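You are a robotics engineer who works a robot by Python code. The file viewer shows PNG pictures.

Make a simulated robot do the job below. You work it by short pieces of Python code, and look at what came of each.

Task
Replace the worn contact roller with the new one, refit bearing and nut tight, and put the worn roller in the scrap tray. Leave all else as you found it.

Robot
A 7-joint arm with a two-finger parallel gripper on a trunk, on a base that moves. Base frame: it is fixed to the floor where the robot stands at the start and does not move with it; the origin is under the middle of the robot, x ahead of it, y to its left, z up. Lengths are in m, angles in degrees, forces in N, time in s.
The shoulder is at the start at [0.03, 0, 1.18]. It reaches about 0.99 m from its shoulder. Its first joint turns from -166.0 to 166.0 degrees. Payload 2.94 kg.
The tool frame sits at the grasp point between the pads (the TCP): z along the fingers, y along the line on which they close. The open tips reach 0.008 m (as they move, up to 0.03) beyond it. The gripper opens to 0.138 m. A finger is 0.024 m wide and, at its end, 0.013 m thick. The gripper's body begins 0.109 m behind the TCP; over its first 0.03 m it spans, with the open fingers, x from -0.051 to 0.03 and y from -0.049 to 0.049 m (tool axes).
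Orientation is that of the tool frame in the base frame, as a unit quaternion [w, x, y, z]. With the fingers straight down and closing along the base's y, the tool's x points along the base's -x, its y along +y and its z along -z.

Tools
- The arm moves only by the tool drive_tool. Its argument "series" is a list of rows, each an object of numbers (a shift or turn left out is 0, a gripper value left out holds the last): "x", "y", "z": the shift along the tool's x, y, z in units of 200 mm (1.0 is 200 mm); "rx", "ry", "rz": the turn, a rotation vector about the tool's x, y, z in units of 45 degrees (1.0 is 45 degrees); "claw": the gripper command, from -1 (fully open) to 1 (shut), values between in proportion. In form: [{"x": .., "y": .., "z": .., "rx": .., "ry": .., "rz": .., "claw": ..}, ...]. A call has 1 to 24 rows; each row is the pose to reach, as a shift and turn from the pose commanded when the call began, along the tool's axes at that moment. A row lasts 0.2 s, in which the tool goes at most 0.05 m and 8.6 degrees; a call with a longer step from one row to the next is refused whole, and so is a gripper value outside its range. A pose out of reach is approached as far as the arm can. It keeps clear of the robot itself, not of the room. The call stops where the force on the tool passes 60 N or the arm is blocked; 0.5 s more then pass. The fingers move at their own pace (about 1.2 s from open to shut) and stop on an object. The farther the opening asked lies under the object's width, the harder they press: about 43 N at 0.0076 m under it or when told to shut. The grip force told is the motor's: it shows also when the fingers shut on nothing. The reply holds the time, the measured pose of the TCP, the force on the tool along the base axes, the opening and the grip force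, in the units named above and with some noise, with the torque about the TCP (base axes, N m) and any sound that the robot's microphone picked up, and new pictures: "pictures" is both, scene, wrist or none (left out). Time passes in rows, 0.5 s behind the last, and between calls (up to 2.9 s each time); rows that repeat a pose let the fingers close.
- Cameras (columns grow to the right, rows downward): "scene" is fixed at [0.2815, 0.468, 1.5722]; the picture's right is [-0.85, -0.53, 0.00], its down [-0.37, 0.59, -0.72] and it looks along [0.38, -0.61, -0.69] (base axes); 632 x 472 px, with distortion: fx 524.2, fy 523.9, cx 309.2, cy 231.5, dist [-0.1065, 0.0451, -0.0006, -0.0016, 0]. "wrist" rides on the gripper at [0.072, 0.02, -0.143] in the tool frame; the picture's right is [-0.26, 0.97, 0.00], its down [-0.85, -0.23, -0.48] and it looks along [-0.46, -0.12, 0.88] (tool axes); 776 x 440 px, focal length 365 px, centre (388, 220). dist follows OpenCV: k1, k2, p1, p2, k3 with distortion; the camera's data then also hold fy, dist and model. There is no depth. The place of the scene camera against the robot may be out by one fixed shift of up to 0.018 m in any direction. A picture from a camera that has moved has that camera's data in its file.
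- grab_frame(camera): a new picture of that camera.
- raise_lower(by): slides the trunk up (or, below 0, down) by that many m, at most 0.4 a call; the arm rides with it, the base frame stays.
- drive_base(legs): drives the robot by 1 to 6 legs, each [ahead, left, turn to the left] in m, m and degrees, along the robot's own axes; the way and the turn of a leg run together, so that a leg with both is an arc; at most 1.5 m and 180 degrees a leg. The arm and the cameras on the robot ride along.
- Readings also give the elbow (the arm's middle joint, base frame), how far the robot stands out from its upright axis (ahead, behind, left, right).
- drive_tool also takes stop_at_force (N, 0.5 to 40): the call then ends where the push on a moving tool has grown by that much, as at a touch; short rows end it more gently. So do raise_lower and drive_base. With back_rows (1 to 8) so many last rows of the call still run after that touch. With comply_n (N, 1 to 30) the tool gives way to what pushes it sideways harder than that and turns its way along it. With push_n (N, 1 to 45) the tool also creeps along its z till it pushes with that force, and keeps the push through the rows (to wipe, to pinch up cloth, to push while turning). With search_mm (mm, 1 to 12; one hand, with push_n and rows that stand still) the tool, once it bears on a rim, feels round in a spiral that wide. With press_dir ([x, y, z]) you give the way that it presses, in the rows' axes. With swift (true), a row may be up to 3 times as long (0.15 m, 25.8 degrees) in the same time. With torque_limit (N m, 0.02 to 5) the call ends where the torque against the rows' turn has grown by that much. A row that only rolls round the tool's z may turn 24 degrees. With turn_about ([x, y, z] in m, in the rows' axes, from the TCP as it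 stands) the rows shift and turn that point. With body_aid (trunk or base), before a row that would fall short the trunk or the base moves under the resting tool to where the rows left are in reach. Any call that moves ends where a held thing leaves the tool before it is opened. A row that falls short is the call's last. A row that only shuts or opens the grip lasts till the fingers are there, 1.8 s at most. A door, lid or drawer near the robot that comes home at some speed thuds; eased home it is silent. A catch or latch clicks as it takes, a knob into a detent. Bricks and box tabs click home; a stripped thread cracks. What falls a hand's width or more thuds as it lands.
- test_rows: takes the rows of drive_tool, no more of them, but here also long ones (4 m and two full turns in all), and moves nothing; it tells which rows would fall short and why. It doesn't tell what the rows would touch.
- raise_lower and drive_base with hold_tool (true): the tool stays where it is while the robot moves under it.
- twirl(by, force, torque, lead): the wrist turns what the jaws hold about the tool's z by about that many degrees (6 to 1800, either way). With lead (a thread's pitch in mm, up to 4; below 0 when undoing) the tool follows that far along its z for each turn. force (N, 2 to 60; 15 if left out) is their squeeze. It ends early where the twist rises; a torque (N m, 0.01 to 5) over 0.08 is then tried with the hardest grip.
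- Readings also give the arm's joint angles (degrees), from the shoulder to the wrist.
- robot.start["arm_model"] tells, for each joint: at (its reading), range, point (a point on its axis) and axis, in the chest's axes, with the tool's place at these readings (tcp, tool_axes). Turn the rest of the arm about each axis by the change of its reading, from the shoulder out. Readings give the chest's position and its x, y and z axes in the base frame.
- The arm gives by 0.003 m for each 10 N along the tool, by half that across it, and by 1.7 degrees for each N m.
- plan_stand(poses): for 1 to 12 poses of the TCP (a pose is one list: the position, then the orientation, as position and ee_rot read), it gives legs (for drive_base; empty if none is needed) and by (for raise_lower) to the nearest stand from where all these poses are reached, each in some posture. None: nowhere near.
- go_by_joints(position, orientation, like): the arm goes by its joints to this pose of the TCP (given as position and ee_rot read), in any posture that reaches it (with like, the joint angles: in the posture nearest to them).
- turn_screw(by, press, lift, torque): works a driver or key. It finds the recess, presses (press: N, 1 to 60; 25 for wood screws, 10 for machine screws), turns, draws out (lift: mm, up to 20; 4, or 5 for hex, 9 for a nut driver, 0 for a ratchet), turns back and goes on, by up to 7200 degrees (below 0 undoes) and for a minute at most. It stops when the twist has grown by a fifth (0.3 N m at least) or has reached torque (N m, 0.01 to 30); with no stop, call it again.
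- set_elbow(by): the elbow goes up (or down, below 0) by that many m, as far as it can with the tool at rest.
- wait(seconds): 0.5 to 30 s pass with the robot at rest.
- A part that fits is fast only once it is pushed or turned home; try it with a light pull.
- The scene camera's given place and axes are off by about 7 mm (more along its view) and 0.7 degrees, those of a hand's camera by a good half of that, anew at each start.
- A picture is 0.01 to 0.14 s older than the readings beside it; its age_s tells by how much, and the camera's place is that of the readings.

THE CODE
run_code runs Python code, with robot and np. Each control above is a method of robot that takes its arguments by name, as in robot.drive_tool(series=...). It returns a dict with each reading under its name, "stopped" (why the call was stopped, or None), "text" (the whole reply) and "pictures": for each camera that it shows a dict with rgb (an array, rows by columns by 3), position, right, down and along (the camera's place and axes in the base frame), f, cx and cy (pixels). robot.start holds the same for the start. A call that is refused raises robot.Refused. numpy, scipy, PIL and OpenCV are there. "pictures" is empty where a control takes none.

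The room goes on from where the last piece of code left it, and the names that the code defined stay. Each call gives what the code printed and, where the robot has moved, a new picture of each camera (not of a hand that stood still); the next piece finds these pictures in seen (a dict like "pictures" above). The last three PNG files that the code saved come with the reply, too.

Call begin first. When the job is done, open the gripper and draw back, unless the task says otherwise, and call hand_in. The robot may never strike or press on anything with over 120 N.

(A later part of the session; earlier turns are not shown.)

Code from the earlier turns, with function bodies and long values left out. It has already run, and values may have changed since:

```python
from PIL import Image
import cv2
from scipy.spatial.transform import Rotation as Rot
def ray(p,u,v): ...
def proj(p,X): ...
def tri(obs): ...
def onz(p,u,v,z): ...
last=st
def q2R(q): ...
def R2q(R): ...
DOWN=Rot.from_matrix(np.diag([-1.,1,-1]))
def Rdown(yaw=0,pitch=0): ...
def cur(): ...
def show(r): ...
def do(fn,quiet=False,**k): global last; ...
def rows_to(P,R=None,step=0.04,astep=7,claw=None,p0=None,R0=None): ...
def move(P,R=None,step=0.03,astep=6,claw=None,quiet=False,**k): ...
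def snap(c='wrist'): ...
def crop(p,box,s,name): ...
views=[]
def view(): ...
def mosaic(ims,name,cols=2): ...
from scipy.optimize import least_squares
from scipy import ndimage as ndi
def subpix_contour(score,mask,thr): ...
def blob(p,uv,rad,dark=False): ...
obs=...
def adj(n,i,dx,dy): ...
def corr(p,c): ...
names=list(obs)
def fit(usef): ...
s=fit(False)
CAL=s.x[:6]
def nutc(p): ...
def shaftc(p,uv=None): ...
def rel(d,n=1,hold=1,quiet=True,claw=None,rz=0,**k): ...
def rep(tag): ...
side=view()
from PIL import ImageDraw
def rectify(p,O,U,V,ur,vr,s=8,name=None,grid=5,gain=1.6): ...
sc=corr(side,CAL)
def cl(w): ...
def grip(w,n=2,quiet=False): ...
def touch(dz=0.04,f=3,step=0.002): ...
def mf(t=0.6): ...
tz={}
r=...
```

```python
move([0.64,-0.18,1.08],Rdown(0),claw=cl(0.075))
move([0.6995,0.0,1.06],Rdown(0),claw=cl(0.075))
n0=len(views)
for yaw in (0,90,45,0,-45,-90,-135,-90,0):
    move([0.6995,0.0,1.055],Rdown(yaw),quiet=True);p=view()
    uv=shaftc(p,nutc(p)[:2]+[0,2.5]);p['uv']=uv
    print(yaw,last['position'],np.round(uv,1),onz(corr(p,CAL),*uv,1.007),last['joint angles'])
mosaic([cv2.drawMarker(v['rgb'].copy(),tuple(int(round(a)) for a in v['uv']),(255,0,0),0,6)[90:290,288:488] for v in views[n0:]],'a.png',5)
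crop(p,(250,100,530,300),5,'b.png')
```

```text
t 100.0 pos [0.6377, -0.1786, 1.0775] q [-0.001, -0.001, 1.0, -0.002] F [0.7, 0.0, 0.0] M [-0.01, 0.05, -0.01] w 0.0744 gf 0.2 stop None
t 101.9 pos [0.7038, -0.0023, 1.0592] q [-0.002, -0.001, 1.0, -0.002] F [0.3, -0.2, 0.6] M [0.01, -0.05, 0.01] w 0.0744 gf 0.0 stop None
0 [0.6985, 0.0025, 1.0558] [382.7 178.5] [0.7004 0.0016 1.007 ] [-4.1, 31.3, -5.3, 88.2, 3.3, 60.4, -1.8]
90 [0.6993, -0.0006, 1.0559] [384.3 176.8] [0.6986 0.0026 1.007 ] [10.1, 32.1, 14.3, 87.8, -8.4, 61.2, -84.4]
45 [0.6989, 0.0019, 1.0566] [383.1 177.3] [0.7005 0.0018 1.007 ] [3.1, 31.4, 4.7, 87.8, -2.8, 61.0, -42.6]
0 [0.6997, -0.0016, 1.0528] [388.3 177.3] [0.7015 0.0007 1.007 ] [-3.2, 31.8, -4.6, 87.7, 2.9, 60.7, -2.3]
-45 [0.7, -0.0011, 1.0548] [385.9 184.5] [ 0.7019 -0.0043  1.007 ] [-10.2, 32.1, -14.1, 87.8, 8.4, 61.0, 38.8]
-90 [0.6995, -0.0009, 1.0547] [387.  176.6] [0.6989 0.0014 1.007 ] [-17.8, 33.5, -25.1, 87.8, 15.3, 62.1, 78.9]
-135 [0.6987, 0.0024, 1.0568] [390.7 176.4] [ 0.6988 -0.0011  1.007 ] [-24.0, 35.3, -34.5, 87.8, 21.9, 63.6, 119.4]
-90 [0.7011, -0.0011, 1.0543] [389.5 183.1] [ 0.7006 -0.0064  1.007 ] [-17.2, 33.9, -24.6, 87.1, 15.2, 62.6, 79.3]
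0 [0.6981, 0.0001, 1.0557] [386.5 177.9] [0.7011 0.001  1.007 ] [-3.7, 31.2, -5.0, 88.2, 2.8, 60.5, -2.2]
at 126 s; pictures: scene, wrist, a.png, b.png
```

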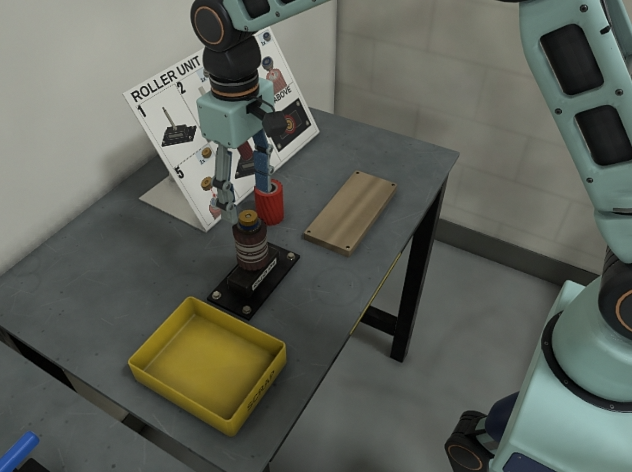

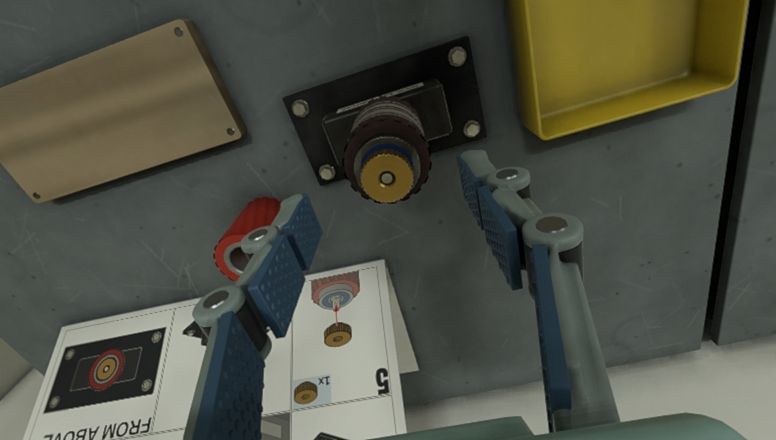

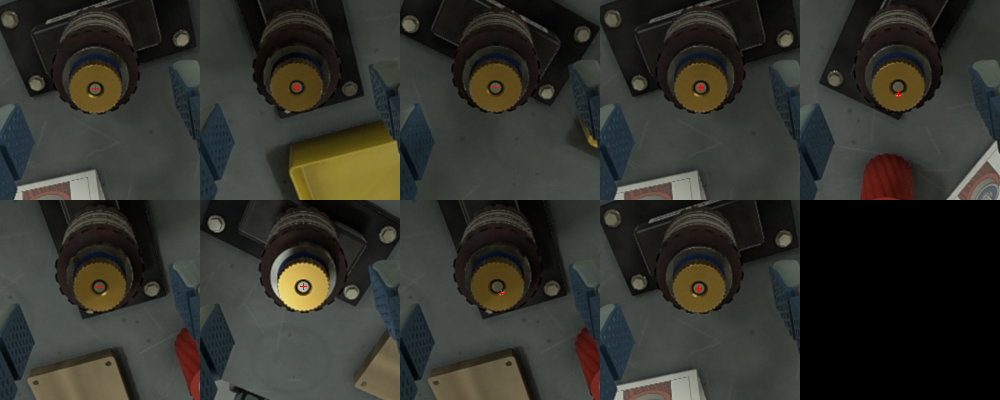

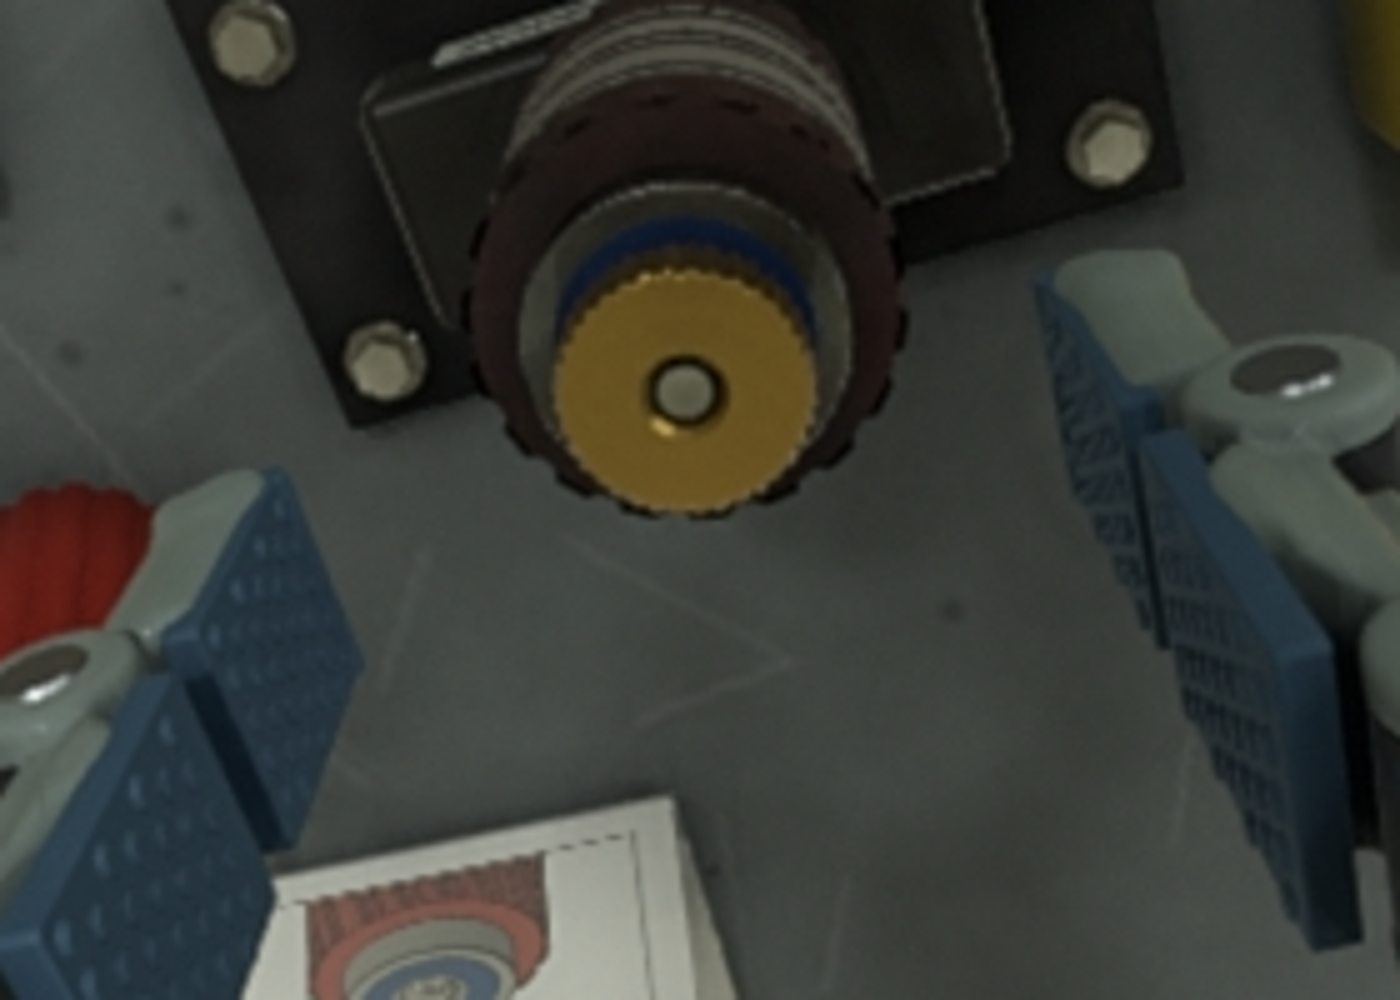

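```python
def toolcam(p,c=None):
    c=CAL if c is None else c
    q=corr(p,c);P,R=p['tool'];Ri=R.inv()
    return dict(q,position=Ri.apply(q['position']-P),right=Ri.apply(q['right']),down=Ri.apply(q['down']),along=Ri.apply(q['along']))
tcs=[toolcam(v,np.zeros(6)) for v in views]
TC0={k:np.mean([t[k] for t in tcs],0) for k in('position','right','down','along')};TC0.update(f=365.3,cx=388.,cy=220.)
print(TC0)
TC=corr(TC0,CAL);print(TC)
def ony(p,u,v,y):
    o,d=ray(p,u,v);return o+d*(y-o[1])/d[1]
print('left',ony(TC,305,193.2,-0.0372),ony(TC,322.2,232.6,-0.0372),'right',ony(TC,456.2,154.6,0.0372))
def core(p,uv):
    a=p['rgb'].astype(float);sat=(a[...,0]-a[...,2])/(a.sum(2)+20)
    u,v=uv;yy,xx=np.mgrid[:440,:776]
    for it in range(5):
        m=(xx-u)**2+(yy-v)**2<=13**2
        w=np.clip((0.2-sat[m])/0.1,0,1);u,v=(xx[m]*w).sum()/w.sum(),(yy[m]*w).sum()/w.sum()
    return u,v
E=[]
for p in views[n0:]:
    uv=core(p,nutc(p)[:2]+[0,2.5]);e=onz(corr(p,CAL),*uv,1.006);E.append(e);print(np.round(uv,1),e)
print(np.mean(E,0))
p=views[-1]
im=cv2.resize(p['rgb'][100:300,250:530],None,fx=5,fy=5,interpolation=cv2.INTER_CUBIC)
for y in(-0.0372,0.0372):
    pts=proj(TC,[[0.012,y,0.025],[-0.012,y,0.025],[-0.012,y,0.0],[0.012,y,0.0]])
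    cv2.polylines(im,[((pts-[250,100]+0.5)*5).astype(np.int32)],True,(255,0,0),1)
Image.fromarray(im).save('a.png')
```

```text
{'position': array([ 0.0727,  0.0198, -0.1432]), 'right': array([-0.2616,  0.9652,  0.0003]), 'down': array([-0.849 , -0.23  , -0.4757]), 'along': array([-0.4591, -0.1247,  0.8796]), 'f': 365.3, 'cx': 388.0, 'cy': 220.0}
{'position': array([ 0.0731,  0.0219, -0.1485]), 'right': array([-0.2649,  0.9643, -0.0015]), 'down': array([-0.8497, -0.2342, -0.4725]), 'along': array([-0.4559, -0.1239,  0.8813]), 'f': 365.3, 'cx': 388.0, 'cy': 220.0}
left [ 0.0126 -0.0372  0.0178] [-0.0115 -0.0372  0.0189] right [0.018  0.0372 0.002 ]
[382.9 178.4] [0.7007 0.0015 1.006 ]
[384.4 176.8] [0.6987 0.003  1.006 ]
[383.2 177.2] [0.7008 0.002  1.006 ]
[388.4 177.1] [0.7018 0.0006 1.006 ]
[385.7 176.3] [ 0.6994 -0.0003  1.006 ]
[387.  176.5] [0.6989 0.0011 1.006 ]
[390.7 176.5] [ 0.6984 -0.0014  1.006 ]
[384.6 176. ] [ 0.699  -0.0019  1.006 ]
[386.6 177.8] [0.7015 0.001  1.006 ]
[0.6999 0.0006 1.006 ]
at 126 s; pictures: a.png
```

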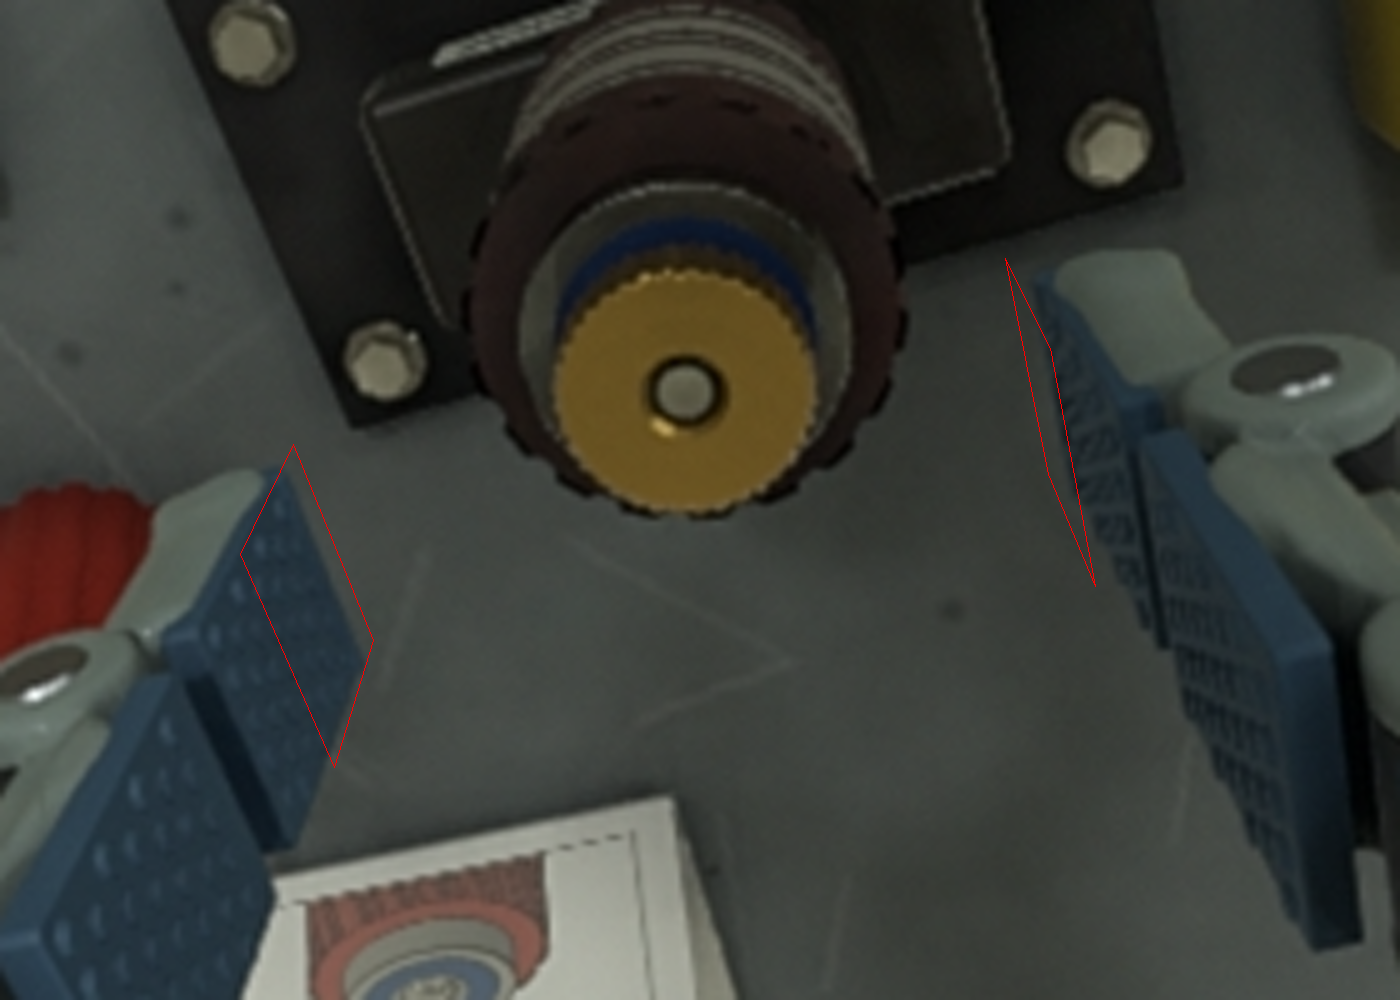

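```python
def zoom(p,c,h=30,s=8,gain=1.6):
    x0,y0=int(c[0])-h,int(c[1])-h
    a=cv2.resize(p['rgb'][y0:y0+2*h,x0:x0+2*h],None,fx=s,fy=s,interpolation=cv2.INTER_CUBIC)
    a=np.clip(255*(a/255.)**(1/gain),0,255).astype(np.uint8)
    im=Image.fromarray(a);d=ImageDraw.Draw(im)
    for x in range((x0//10+1)*10,x0+2*h,10):
        d.text(((x-x0+.5)*s-8,0),str(x),fill=(255,255,0))
        for y in range((y0//10+1)*10,y0+2*h,10):
            X,Y=(x-x0+.5)*s,(y-y0+.5)*s;d.line([X-2,Y,X+2,Y],fill=(255,0,0));d.line([X,Y-2,X,Y+2],fill=(255,0,0))
    for y in range((y0//10+1)*10,y0+2*h,10): d.text((0,(y-y0+.5)*s-5),str(y),fill=(255,255,0))
    return np.array(im)
wv=[v for v in views if 'w' in v]
avg=dict(rgb=np.mean([v['rgb'] for v in views[6:17]],0).astype(np.uint8))
mosaic([zoom(avg,(245,247),35,7),zoom(avg,(545,175),35,7),zoom(wv[0],(380,190),35,7),zoom(wv[1],(355,200),35,7),zoom(wv[1],(415,185),35,7),zoom(wv[3],(330,205),35,7)],'a.png',3)
```

```text
at 126 s; pictures: a.png
```

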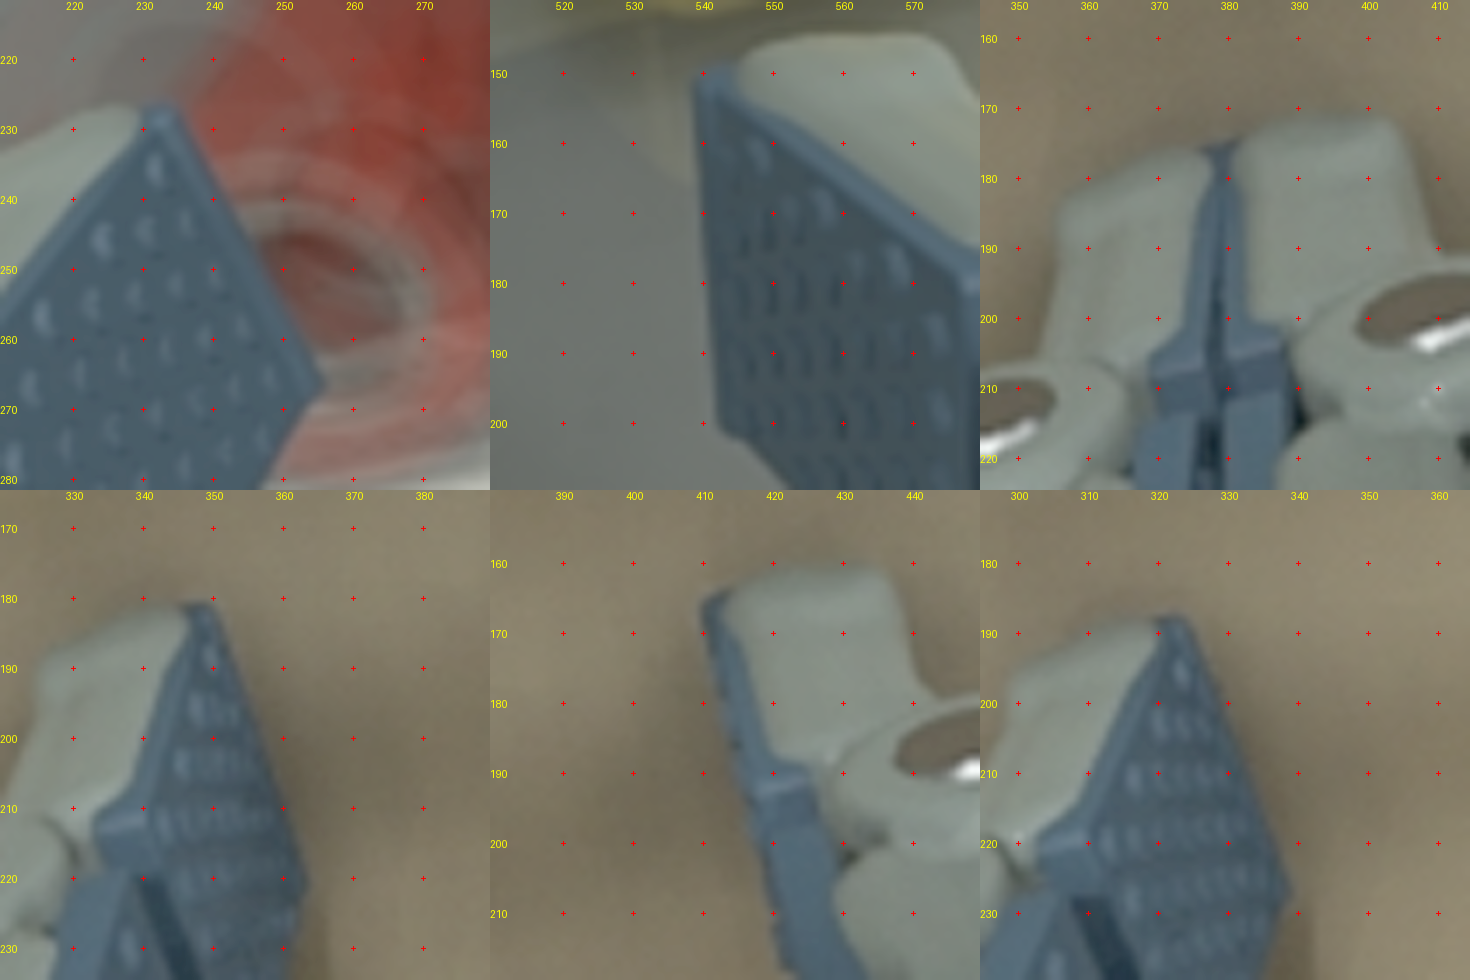

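```python
fing={0.1381:[(1,-1,234.5,226.5),(-1,-1,256,266.5),(1,1,538.5,150),(-1,1,542.5,201)],
0.0001:[(1,0,379,175)],0.0298:[(1,-1,350,180.5),(-1,-1,363.5,221),(1,1,409.5,165)],
0.0566:[(1,-1,324,187.5),(-1,-1,339,227)],0.0744:[(1,-1,305,193.2),(-1,-1,322.2,232.6),(1,1,456.2,154.6)]}
X0=dict(zip(names,s.x[7:].reshape(-1,3)))
O={n:dict(d) for n,d in obs.items()}
vid={id(v):i for i,v in enumerate(views)}
for i in list(range(6,len(views))):
    p=views[i]
    if p is side:
        for n,uv in dict(b1=(211,19),b2=(268,81),b4=(462,16),h2=(114.5,65.5)).items(): O[n][i]=uv
        continue
    q=corr(p,CAL)
    if p['tool'][0][1]>-0.1: O['nut'][i]=core(p,nutc(p)[:2]+[0,2.5])
    if 'w' in p or abs(np.degrees((p['tool'][1]*DOWN.inv()).as_rotvec()[2]))<5:
        for n in names[1:]:
            uv=proj(q,X0[n])[0]
            if 12<uv[0]<764 and 12<uv[1]<428:
                if n[0]=='h': uv2=blob(p,uv,9 if 'w' in p else 6,True)
                else: uv2=blob(p,uv,12 if 'w' in p else 9)
                if np.hypot(*(uv-uv2))<7: O[n][i]=uv2
print({n:len(d) for n,d in O.items()})
used=sorted({i for d in O.values() for i in d});ws=list(fing)
def res(x):
    c=x[:7];ex=x[7:12];g=x[12:14];X=x[14:14+3*len(names)].reshape(-1,3);dv=x[14+3*len(names):].reshape(-1,6);r=[]
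    tc=corr(TC0,c)
    for w,e in zip(ws,ex):
        for sx,sy,u,v in fing[w]: r+=list((proj(tc,[sx*g[0],sy*(w/2+g[1]),e])[0]-(u,v))*1.5)
    r+=[(ex[0]-0.008)/0.001,(ex[2]-0.030)/0.001,(g[0]-0.012)/0.0005,g[1]/0.0005]
    vs={}
    for i,d in zip(used,dv):
        q=corr(views[i],c);Rr=Rot.from_rotvec(d[3:]);P=views[i]['tool'][0]
        q['position']=P+Rr.apply(q['position']-P)+d[:3]
        for k in('right','down','along'): q[k]=Rr.apply(q[k])
        vs[i]=q
    for n,Xn in zip(names,X):
        for i,uv in O[n].items(): r+=list((proj(vs[i],Xn)[0]-uv)*(2 if n=='nut' else 1))
    r+=list(dv[:,:3].ravel()/0.0008)+list(dv[:,3:].ravel()/0.002)
    r+=list(c[:3]/0.007)+list(c[3:6]/0.004)+[c[6]/0.005]
    return np.array(r)
x0=np.r_[CAL,0,0.008,0.025,0.03,0.027,0.025,0.012,0,np.array([X0[n] for n in names]).ravel(),np.zeros(6*len(used))]
s2=least_squares(res,x0,loss='soft_l1',x_scale=1e-3,max_nfev=25)
print('rot',np.degrees(s2.x[:3]),'t',s2.x[3:7],'ext',dict(zip(ws,s2.x[7:12].round(4))),s2.x[12:14]);print(s2.fun[:30].round(1))
PT=dict(zip(names,s2.x[14:14+3*len(names)].reshape(-1,3)));print(PT)
dv=s2.x[14+3*len(names):].reshape(-1,6);print(dv.std(0))
CAL=s2.x[:7];TC=corr(TC0,CAL);print(TC)
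```

```text
{'nut': 26, 'b1': 21, 'b2': 21, 'b3': 20, 'b4': 21, 'h1': 19, 'h2': 24, 'h3': 10, 'h4': 23}
rot [0.0632 0.169  0.0055] t [ 0.0006 -0.0025  0.0022 -0.0013] ext {0.1381: np.float64(0.0081), 0.0001: np.float64(0.0267), 0.0298: np.float64(0.0298), 0.0566: np.float64(0.0292), 0.0744: np.float64(0.0272)} [0.0119 0.0006]
[-0.6 -0.2  0.   0.6 -0.2  0.7 -0.5 -1.1  0.1  0.  -1.1 -0.2 -0.5 -0.1
  0.4 -0.2 -0.4 -0.4  0.1  0.2  2.  -0.1  0.7  0.4 -0.8  0.7  0.1 -0.2
 -0.1  1.3]
{'nut': array([0.6993, 0.0008, 1.0023]), 'b1': array([ 0.6702, -0.0728,  0.8602]), 'b2': array([ 0.7345, -0.0705,  0.8606]), 'b3': array([0.6645, 0.0718, 0.8623]), 'b4': array([0.7294, 0.0745, 0.8606]), 'h1': array([ 0.5878, -0.1419,  0.8674]), 'h2': array([ 0.6718, -0.1389,  0.8668]), 'h3': array([ 0.5962, -0.3558,  0.8673]), 'h4': array([ 0.6804, -0.3526,  0.8671])}
[0.0007 0.0006 0.0004 0.0005 0.0005 0.0004]
{'position': array([ 0.0737,  0.0208, -0.1401]), 'right': array([-0.2603,  0.9655, -0.0023]), 'down': array([-0.8495, -0.2302, -0.4748]), 'along': array([-0.4589, -0.1216,  0.8801]), 'f': np.float64(364.8360517185523), 'cx': 388.0, 'cy': 220.0}
at 126 s; pictures: none, as the robot has not moved
```

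```python
AX=np.array([0.6995,0.0008])
rectify(corr(side,CAL),[0.6995,0,0],[0,-1,0],[0,0,1],(-40,40),(960,1020),12,'a.png');
grip(0.0)
move([*AX,1.042],Rdown(0))
r=touch(0.02,3,0.001);f=mf();print(last['position'],f)
rel([0,0,0.02],2,quiet=False)
grip(0.046)
```

```text
t 127.2 pos [0.6981, 0.0001, 1.0557] q [0.001, -0.001, 1.0, -0.001] F [0.5, 0.2, -0.1] M [0.02, -0.03, 0.01] w 0.0 gf 34.5 stop None
t 128.1 pos [0.6992, 0.001, 1.0415] q [0.001, -0.001, 1.0, -0.001] F [1.2, 0.7, 0.2] M [-0.01, 0.0, 0.0] w 0.0 gf 34.7 stop None
t 131.3 pos [0.7003, 0.0004, 1.0302] q [0.001, -0.001, 1.0, -0.001] F [0.3, 0.8, 0.7] M [0.02, 0.0, -0.03] w 0.0 gf 34.7 stop stopped in row 14: the force on the tool changed by as much as was asked; the commanded pose now lies on the row's line, as far along as the tool got
[0.7002, 0.0005, 1.0302] [-0.06  0.37  0.18]
t 132.8 pos [0.6989, 0.0008, 1.0497] q [0.002, -0.001, 1.0, -0.001] F [0.1, 0.3, 0.5] M [0.0, 0.02, 0.0] w 0.0 gf 34.3 stop None
t 133.8 pos [0.6987, 0.0016, 1.0484] q [-0.001, -0.001, 1.0, 0.002] F [-0.4, -1.6, -0.7] M [-0.04, 0.0, 0.02] w 0.0465 gf 0.2 stop None
at 134 s; pictures: scene, wrist, a.png
```

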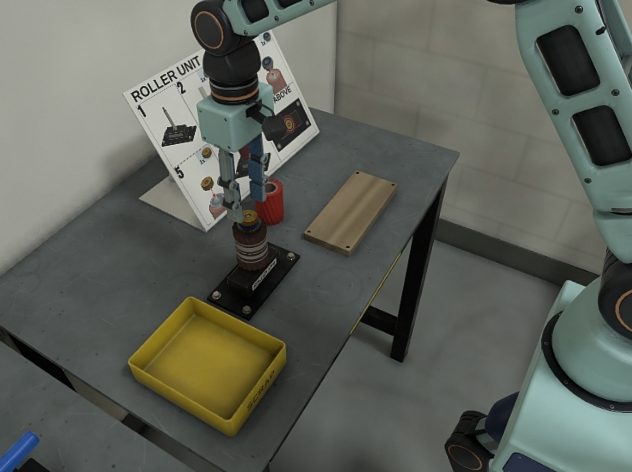

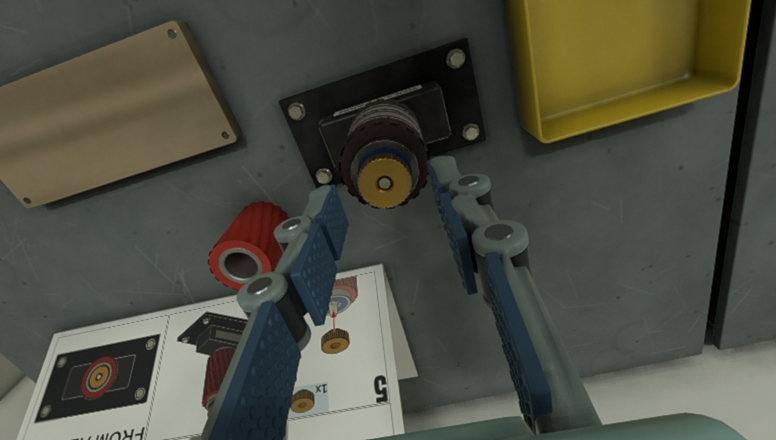

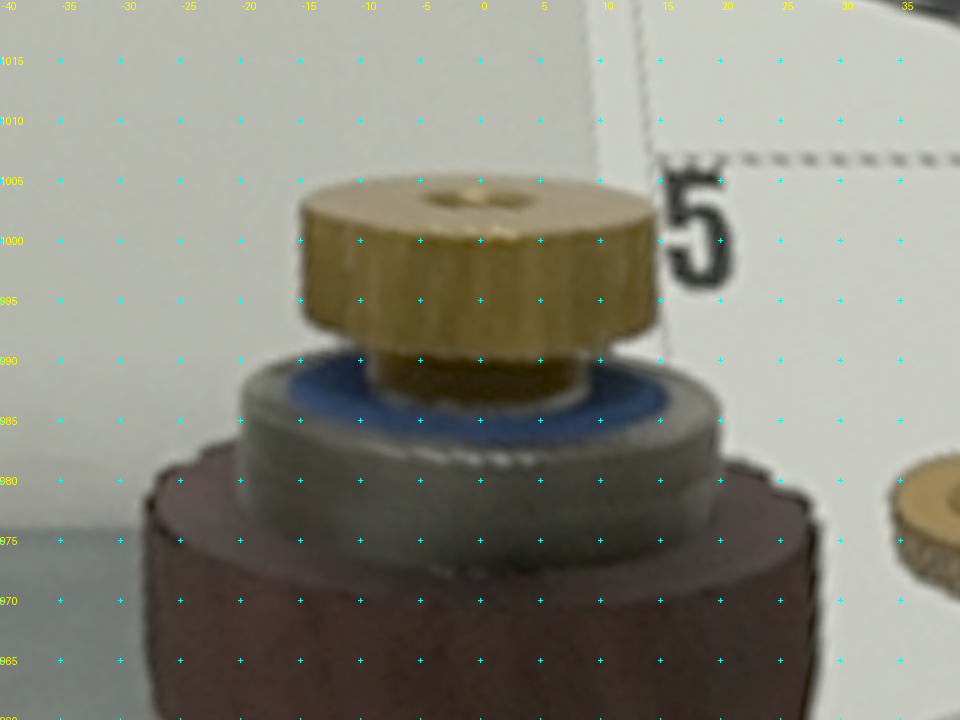

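```python
def onzt(uv,zt):
    return onz(TC,uv[0],uv[1],zt)
def look():
    p=snap();p['tool']=cur();return p
def nut_err(ztop):
    p=look();zt=last['position'][2]-ztop
    uv=core(p,proj(TC,[0,0,zt])[0]);e=onzt(uv,zt+0.0005)
    return cur()[1].apply([e[0],e[1],0]),p
def servo(errfn,z,tol=0.0005,n=8,gain=0.7,ztol=0.0008):
    for i in range(n):
        e,p=errfn();e=np.array(e);e[2]=z-last['position'][2]
        print('err',(e*1000).round(2),last['position'])
        if np.hypot(e[0],e[1])<tol and abs(e[2])<ztol: return p
        rel(e*gain)
    return p
p=servo(lambda:nut_err(1.0035),1.045,tol=0.001,ztol=0.003)
r=rel([0,0,1.0215-last['position'][2]],6,hold=0,stop_at_force=4,quiet=False)
p=servo(lambda:nut_err(1.0035),1.0212)
show(last)
crop(p,(300,120,480,280),6,'a.png');NUTREF=p
crop(snap('scene'),(210,160,300,280),8,'b.png')
```

```text
err [ 0.11 -0.85 -3.4 ] [0.6987, 0.0016, 1.0484]
err [ 0.41 -0.89 -2.3 ] [0.6989, 0.0009, 1.0473]
t 135.9 pos [0.7006, 0.0006, 1.0212] q [-0.002, -0.001, 1.0, 0.002] F [0.2, -0.6, -0.1] M [0.01, 0.0, 0.01] w 0.0465 gf 0.3 stop None
err [-1.21 -0.47  0.  ] [0.7006, 0.0006, 1.0212]
err [-0.04 -0.07 -0.2 ] [0.699, 0.0011, 1.0214]
t 136.4 pos [0.699, 0.0011, 1.0214] q [-0.001, -0.001, 1.0, 0.002] F [1.1, -1.0, -0.3] M [-0.01, 0.04, -0.04] w 0.0465 gf 0.0 stop None
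at 136 s; pictures: scene, wrist, a.png, b.png
```

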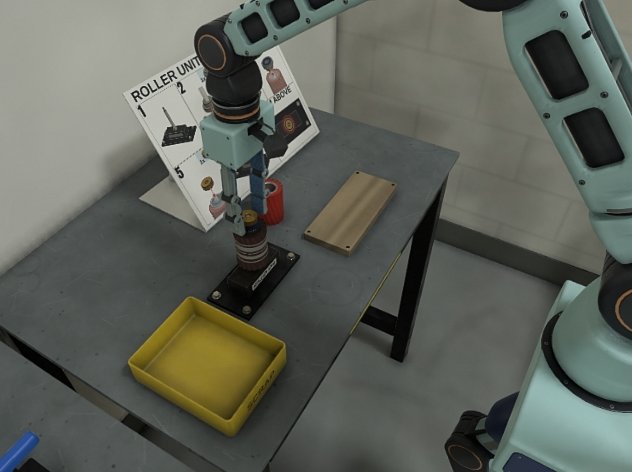

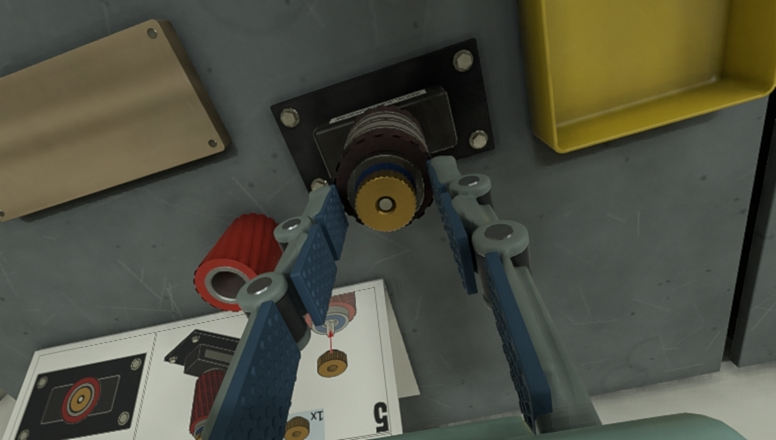

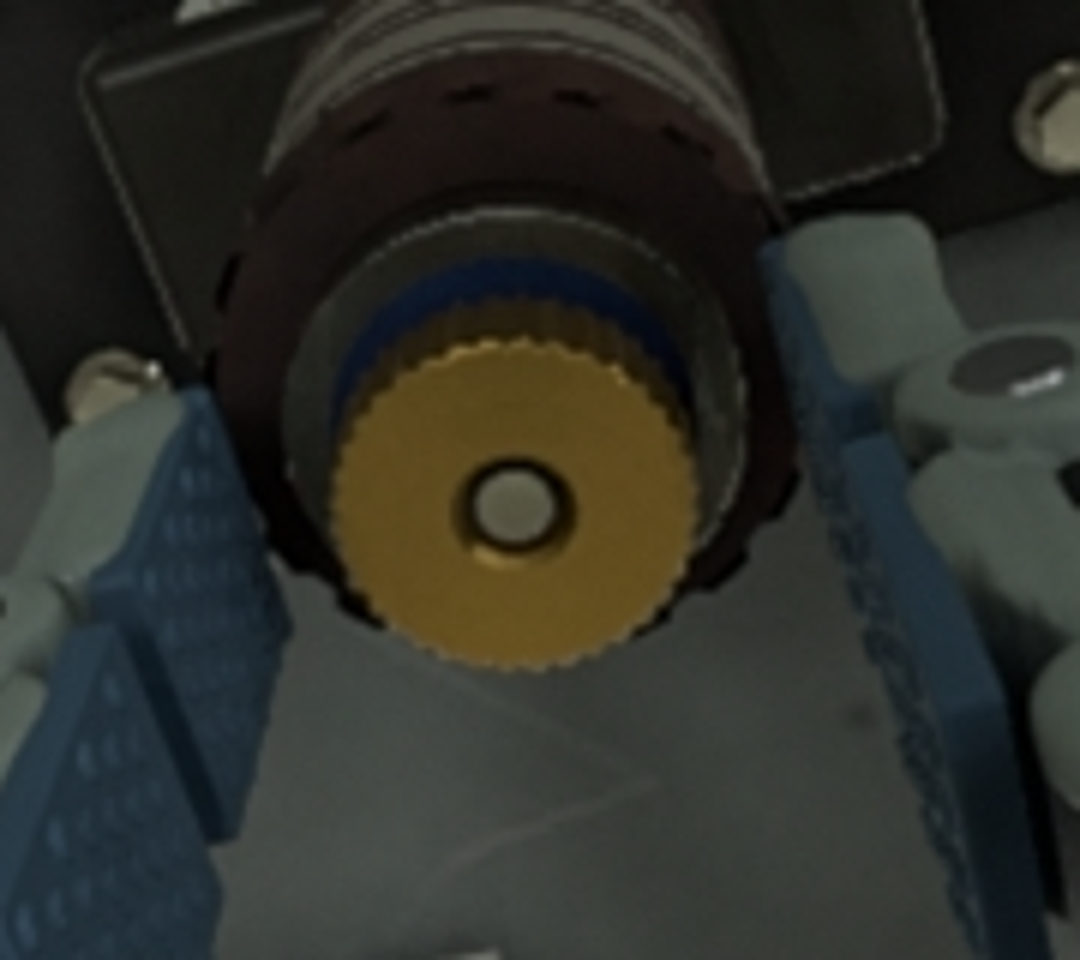

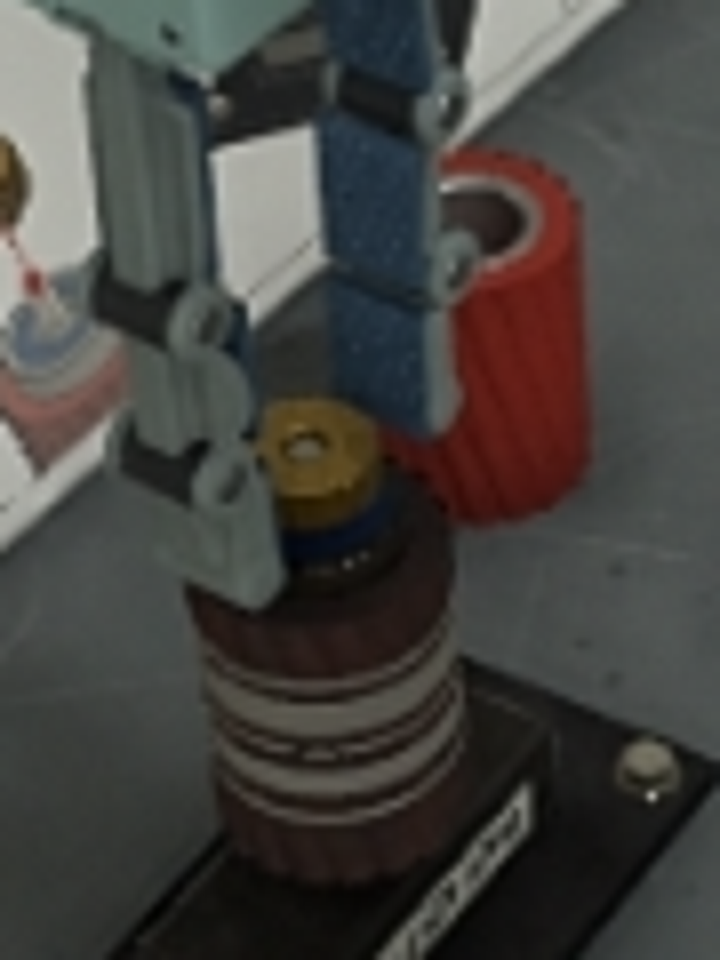

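```python
grip(0.034);r=grip(0.021);print(mf())
G0=look()
for i in range(6):
    r=do('drive_tool',series=[dict(rz=-1.5/45),dict(rz=-3/45),dict(rz=-3/45)],torque_limit=1.0)
p=look()
mosaic([zoom(G0,(385,200),50,7),zoom(p,(385,200),50,7)],'a.png')
print(r['text'])
```

```text
t 137.2 pos [0.699, 0.001, 1.0214] q [-0.001, -0.001, 1.0, 0.002] F [-0.9, -0.6, 0.8] M [0.01, -0.02, -0.01] w 0.0343 gf 0.1 stop None
t 138.4 pos [0.699, 0.0008, 1.0213] q [-0.001, -0.001, 1.0, 0.002] F [-0.2, -0.5, 1.2] M [0.02, -0.03, -0.02] w 0.0295 gf 41.7 stop None
[ 0.37 -0.39 -0.04]
t 139.7 pos [0.699, 0.0008, 1.0213] q [0.0, -0.021, 1.0, 0.003] F [-0.5, -0.8, -0.7] M [-0.01, -0.02, -0.32] w 0.0295 gf 41.7 stop None
t 140.4 pos [0.699, 0.0007, 1.0213] q [-0.001, -0.047, 0.999, 0.003] F [0.6, -0.4, -0.1] M [0.01, -0.03, -0.3] w 0.0295 gf 41.4 stop None
t 141.1 pos [0.699, 0.0007, 1.0213] q [-0.001, -0.072, 0.997, 0.003] F [-0.8, -2.3, 0.5] M [-0.01, -0.01, -0.28] w 0.0295 gf 41.4 stop None
t 141.9 pos [0.699, 0.0007, 1.0214] q [0.0, -0.1, 0.995, 0.002] F [2.1, -2.7, -0.3] M [0.0, 0.03, -0.24] w 0.0295 gf 41.3 stop None
t 142.6 pos [0.6991, 0.0007, 1.0214] q [-0.001, -0.128, 0.992, 0.003] F [1.6, -2.4, 0.7] M [0.01, 0.0, -0.24] w 0.0295 gf 42.1 stop None
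t 143.3 pos [0.6991, 0.0006, 1.0214] q [0.0, -0.155, 0.988, 0.002] F [1.5, -2.1, -0.2] M [-0.02, 0.0, -0.14] w 0.0295 gf 41.8 stop None
time_s: 143.3
position: [0.6991, 0.0006, 1.0214]
ee_rot: [0.0, -0.155, 0.988, 0.002]
wrist_force: [1.5, -2.1, -0.2]
moment: [-0.02, 0.0, -0.14]
grip_width: 0.0295
finger_force: 41.8
joint angles: [-0.4, 33.9, -0.5, 89.7, 0.6, 56.5, -18.3]
elbow: [0.3886, -0.0011, 1.4579]
joints allow a turn about the tool's z of: [230.0, -190.0]
trunk travel left (down, up): [-0.399, 0.055]
robot x, y, heading: [0.13, -0.0004, -0.4]
stands out: [0.623, 0.283, 0.283, 0.283]
chest position: [0.1296, -0.0003, 1.1787]
chest axes: [[1.0, -0.0025, -0.0002], [0.0025, 1.0, 0.0004], [0.0002, -0.0004, 1.0]]
at 143 s; pictures: scene, wrist, a.png
```

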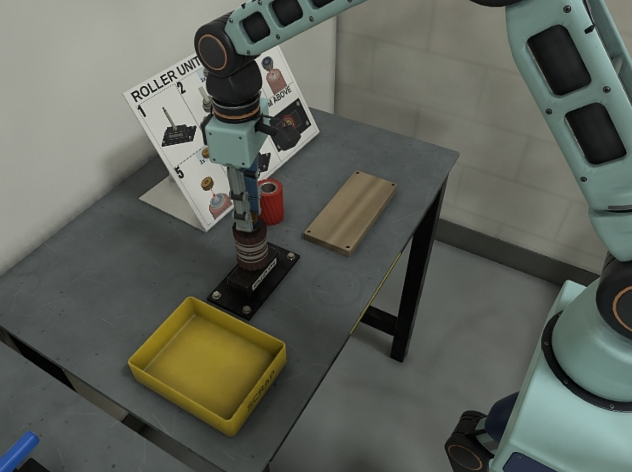

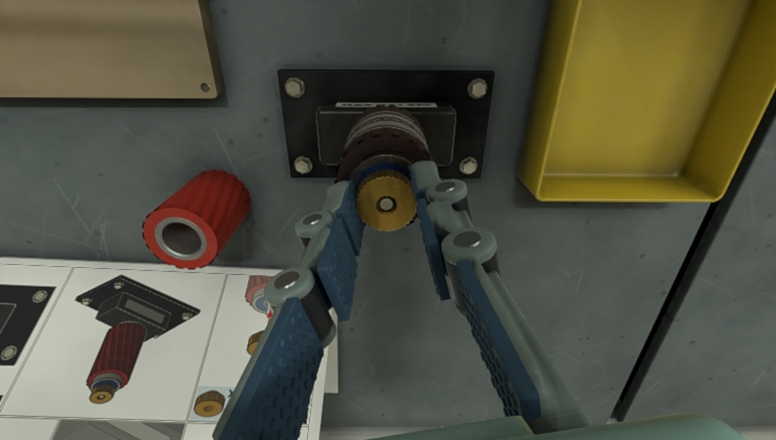

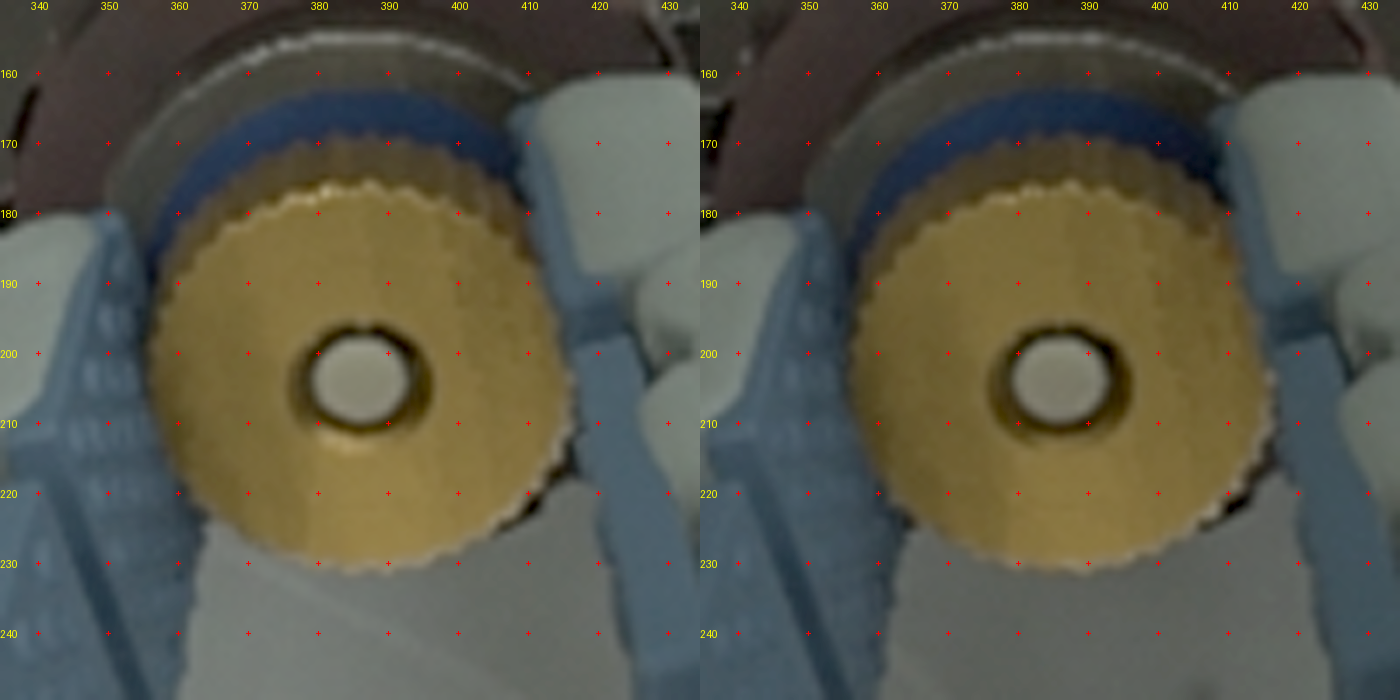

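```python
r=do('twirl',by=-720,force=25,lead=-1.25)
print(r['text'])
p=look();crop(p,(300,120,480,280),6,'a.png')
```

```text
t 200.5 pos [0.7001, -0.0005, 1.0238] q [0.0, -0.163, 0.987, 0.009] F [-0.5, 0.5, 0.0] M [0.0, 0.0, -0.02] w 0.0428 gf 0.2 stop None
time_s: 200.5
position: [0.7001, -0.0005, 1.0238]
ee_rot: [0.0, -0.163, 0.987, 0.009]
wrist_force: [-0.5, 0.5, 0.0]
mean force: [-0.11, 0.15, -0.19]
moment: [0.0, 0.0, -0.02]
grip_width: 0.0428
finger_force: 0.2
joint angles: [2.2, 34.0, 2.5, 89.2, -0.4, 57.0, -18.7]
elbow: [0.3928, -0.01, 1.46]
trunk travel left (down, up): [-0.399, 0.055]
robot x, y, heading: [0.13, -0.0004, -0.4]
stands out: [0.624, 0.283, 0.283, 0.283]
chest position: [0.1294, 0.0001, 1.1786]
chest axes: [[1.0, -0.0024, 0.0], [0.0024, 1.0, 0.0], [0.0, 0.0, 1.0]]
fingers rolled: -720.0
strokes: 6
at 201 s; pictures: scene, wrist, a.png
```

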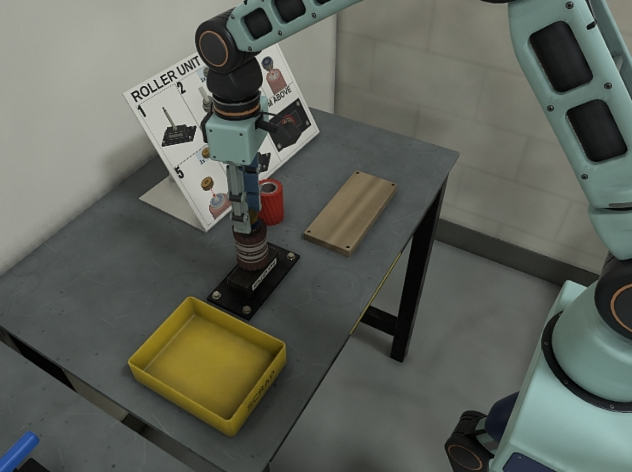

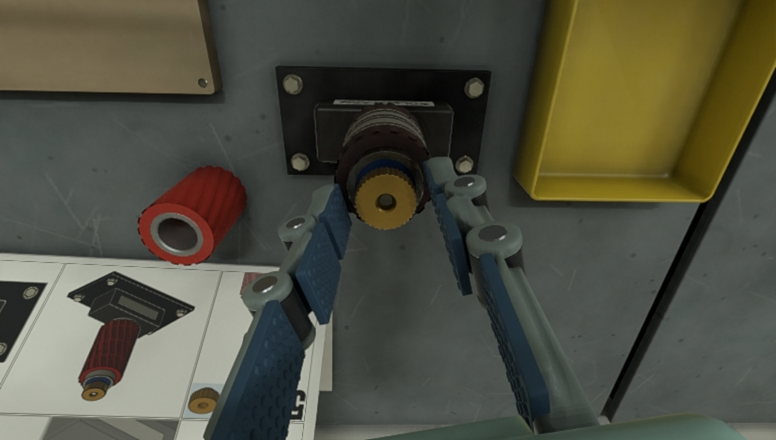

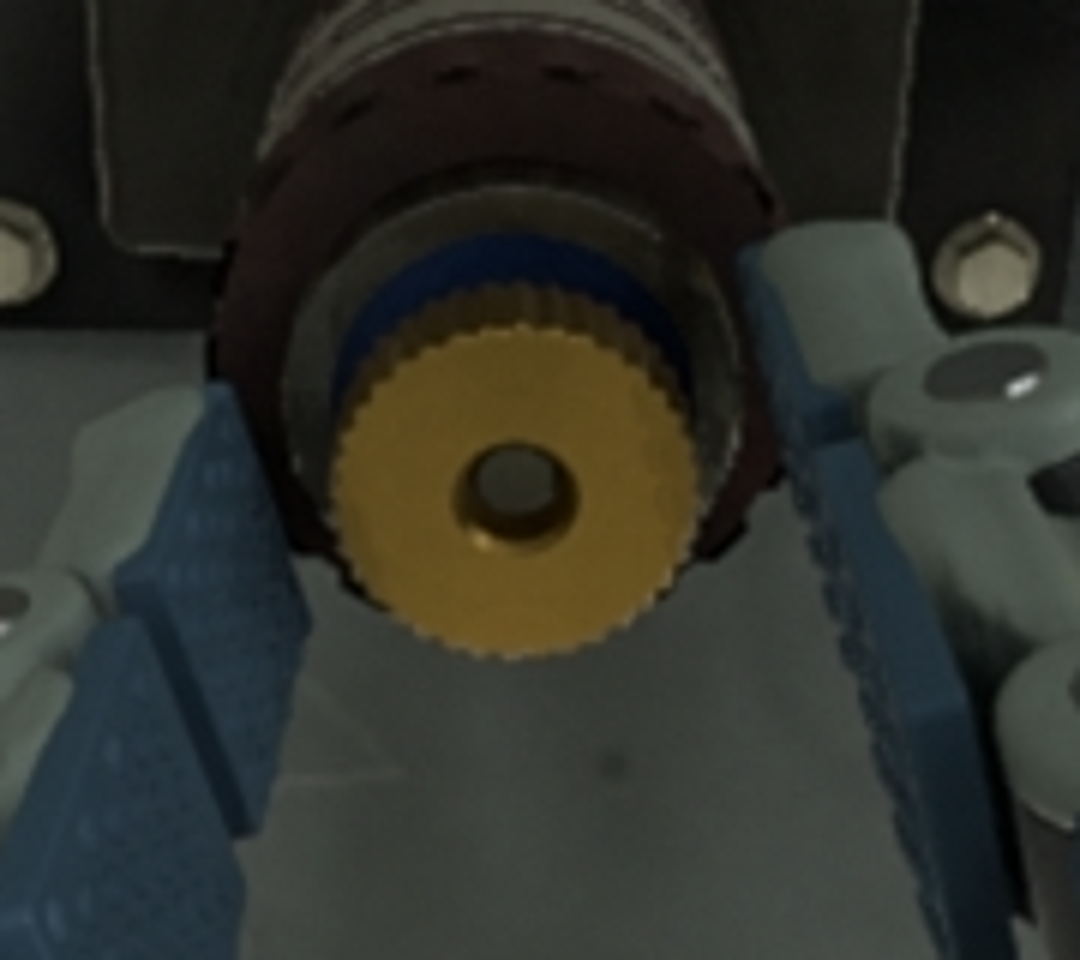

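```python
def fitcirc(p,cam,c0,r,score,sign=-1,angs=None,win=4,fitr=False,it=3,draw=None):
    "circle in plane z=c0[2] of cam's frame; score falls (sign -1) going outward"
    c=np.array(c0,float);S=ndi.gaussian_filter(score,0.7)
    A=np.radians(np.arange(0,360,4.) if angs is None else np.array(angs,float))
    for k in range(it):
        ds=np.linspace(-win,win,41)*0.0005/(1 if k==0 else 1.6)
        pts=[];st_=[]
        for a in A:
            d=np.array([np.cos(a),np.sin(a),0]);uv=proj(cam,c+np.outer(r+ds,d))
            v=ndi.map_coordinates(S,[uv[:,1],uv[:,0]],order=1);g=np.gradient(v);g=sign*g if sign else abs(g)
            j=np.argmax(g);pts.append(c+(r+ds[j])*d);st_.append(g[j])
        pts=np.array(pts);w=np.clip(np.array(st_)/np.percentile(st_,60),0,1)
        f=lambda x:(np.hypot(pts[:,0]-x[0],pts[:,1]-x[1])-(x[2] if fitr else r))*w*1000
        s=least_squares(f,[c[0],c[1],r],loss='cauchy',f_scale=0.2,x_scale=1e-3)
        c[:2]=s.x[:2]
        if fitr: r=s.x[2]
    return c,r,float(np.median(abs(s.fun)))
def gold(p):
    a=p['rgb'].astype(float);return (a[...,0]+a[...,1])/2-a[...,2]
def overlay(p,cam,circs,box,s=6,name=None,gain=1.5):
    x0,y0,x1,y1=box
    a=cv2.resize(p['rgb'][y0:y1,x0:x1],None,fx=s,fy=s,interpolation=cv2.INTER_CUBIC)
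    a=np.clip(255*(a/255.)**(1/gain),0,255).astype(np.uint8)
    A=np.radians(np.arange(0,360,6))
    for c,r in circs:
        uv=proj(cam,np.array(c)+r*np.stack([np.cos(A),np.sin(A),0*A],1))
        for u,v in (uv-[x0,y0]+.5)*s: cv2.circle(a,(int(u),int(v)),1,(0,255,0),-1)
    if name: Image.fromarray(a).save(name)
    return a
print(fitcirc(NUTREF,TC,[0,0,0.0179],0.015,gold(NUTREF),fitr=True),fitcirc(G0,TC,[0,0,0.0179],0.015,gold(G0),fitr=True))
def nut_err(ztop):
    p=look();zt=last['position'][2]-ztop
    e,r,q=fitcirc(p,TC,[0,0,zt],0.0148,gold(p),win=7,fitr=True)
    return cur()[1].apply([e[0],e[1],0]),p
move([*AX,1.024],Rdown(0))
p=servo(lambda:nut_err(1.006),1.0238)
overlay(p,TC,[([0,0,0.0179],0.015)],(320,140,450,260),7,'a.png')
r=do('twirl',by=-1440,force=25,lead=-1.25)
print(r['text'])
p=look();crop(p,(300,120,480,280),6,'b.png')
```

```text
(array([-0.0001, -0.0001,  0.0179]), np.float64(0.014534977460406622), 0.10146286175668451) (array([-0.    ,  0.0002,  0.0179]), np.float64(0.014511085922624853), 0.09386468641013612)
t 201.8 pos [0.7003, 0.0017, 1.0238] q [0.002, 0.001, 1.0, -0.001] F [-0.3, -0.4, -0.6] M [0.0, -0.01, 0.02] w 0.0428 gf 0.1 stop None
err [-0.26 -1.08  0.  ] [0.7003, 0.0017, 1.0238]
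err [-0.23 -0.96  0.2 ] [0.7002, 0.0017, 1.0236]
err [ 0.19  0.6  -0.9 ] [0.7002, -0.0004, 1.0247]
err [ 0.42  0.36 -0.4 ] [0.6992, -0.0003, 1.0242]
err [-0.43 -0.97  2.3 ] [0.6995, 0.0006, 1.0215]
err [ 0.56  0.36 -1.5 ] [0.6985, 0.0003, 1.0253]
err [-0.85 -0.31  0.  ] [0.701, 0.0018, 1.0238]
err [-0.8   1.18  0.5 ] [0.6994, -0.0004, 1.0233]
t 272.9 pos [0.7008, -0.0013, 1.025] q [-0.001, -0.683, 0.731, 0.001] F [0.9, 0.3, -0.5] M [0.0, 0.01, 0.02] w 0.0437 gf 0.1 stop None
time_s: 272.9
position: [0.7008, -0.0013, 1.025]
ee_rot: [-0.001, -0.683, 0.731, 0.001]
wrist_force: [0.9, 0.3, -0.5]
mean force: [0.24, 0.11, -0.13]
moment: [0.0, 0.01, 0.02]
grip_width: 0.0437
finger_force: 0.1
joint angles: [12.9, 34.8, 18.4, 89.2, -12.1, 58.1, -77.4]
elbow: [0.3897, -0.0432, 1.4535]
trunk travel left (down, up): [-0.398, 0.056]
robot x, y, heading: [0.13, -0.0004, -0.4]
stands out: [0.62, 0.283, 0.283, 0.283]
chest position: [0.131, -0.0003, 1.1777]
chest axes: [[1.0, -0.0024, 0.0], [0.0024, 1.0, 0.0], [0.0, 0.0, 1.0]]
fingers rolled: -789.0
strokes: 7
at 273 s; pictures: scene, wrist, a.png, b.png
```

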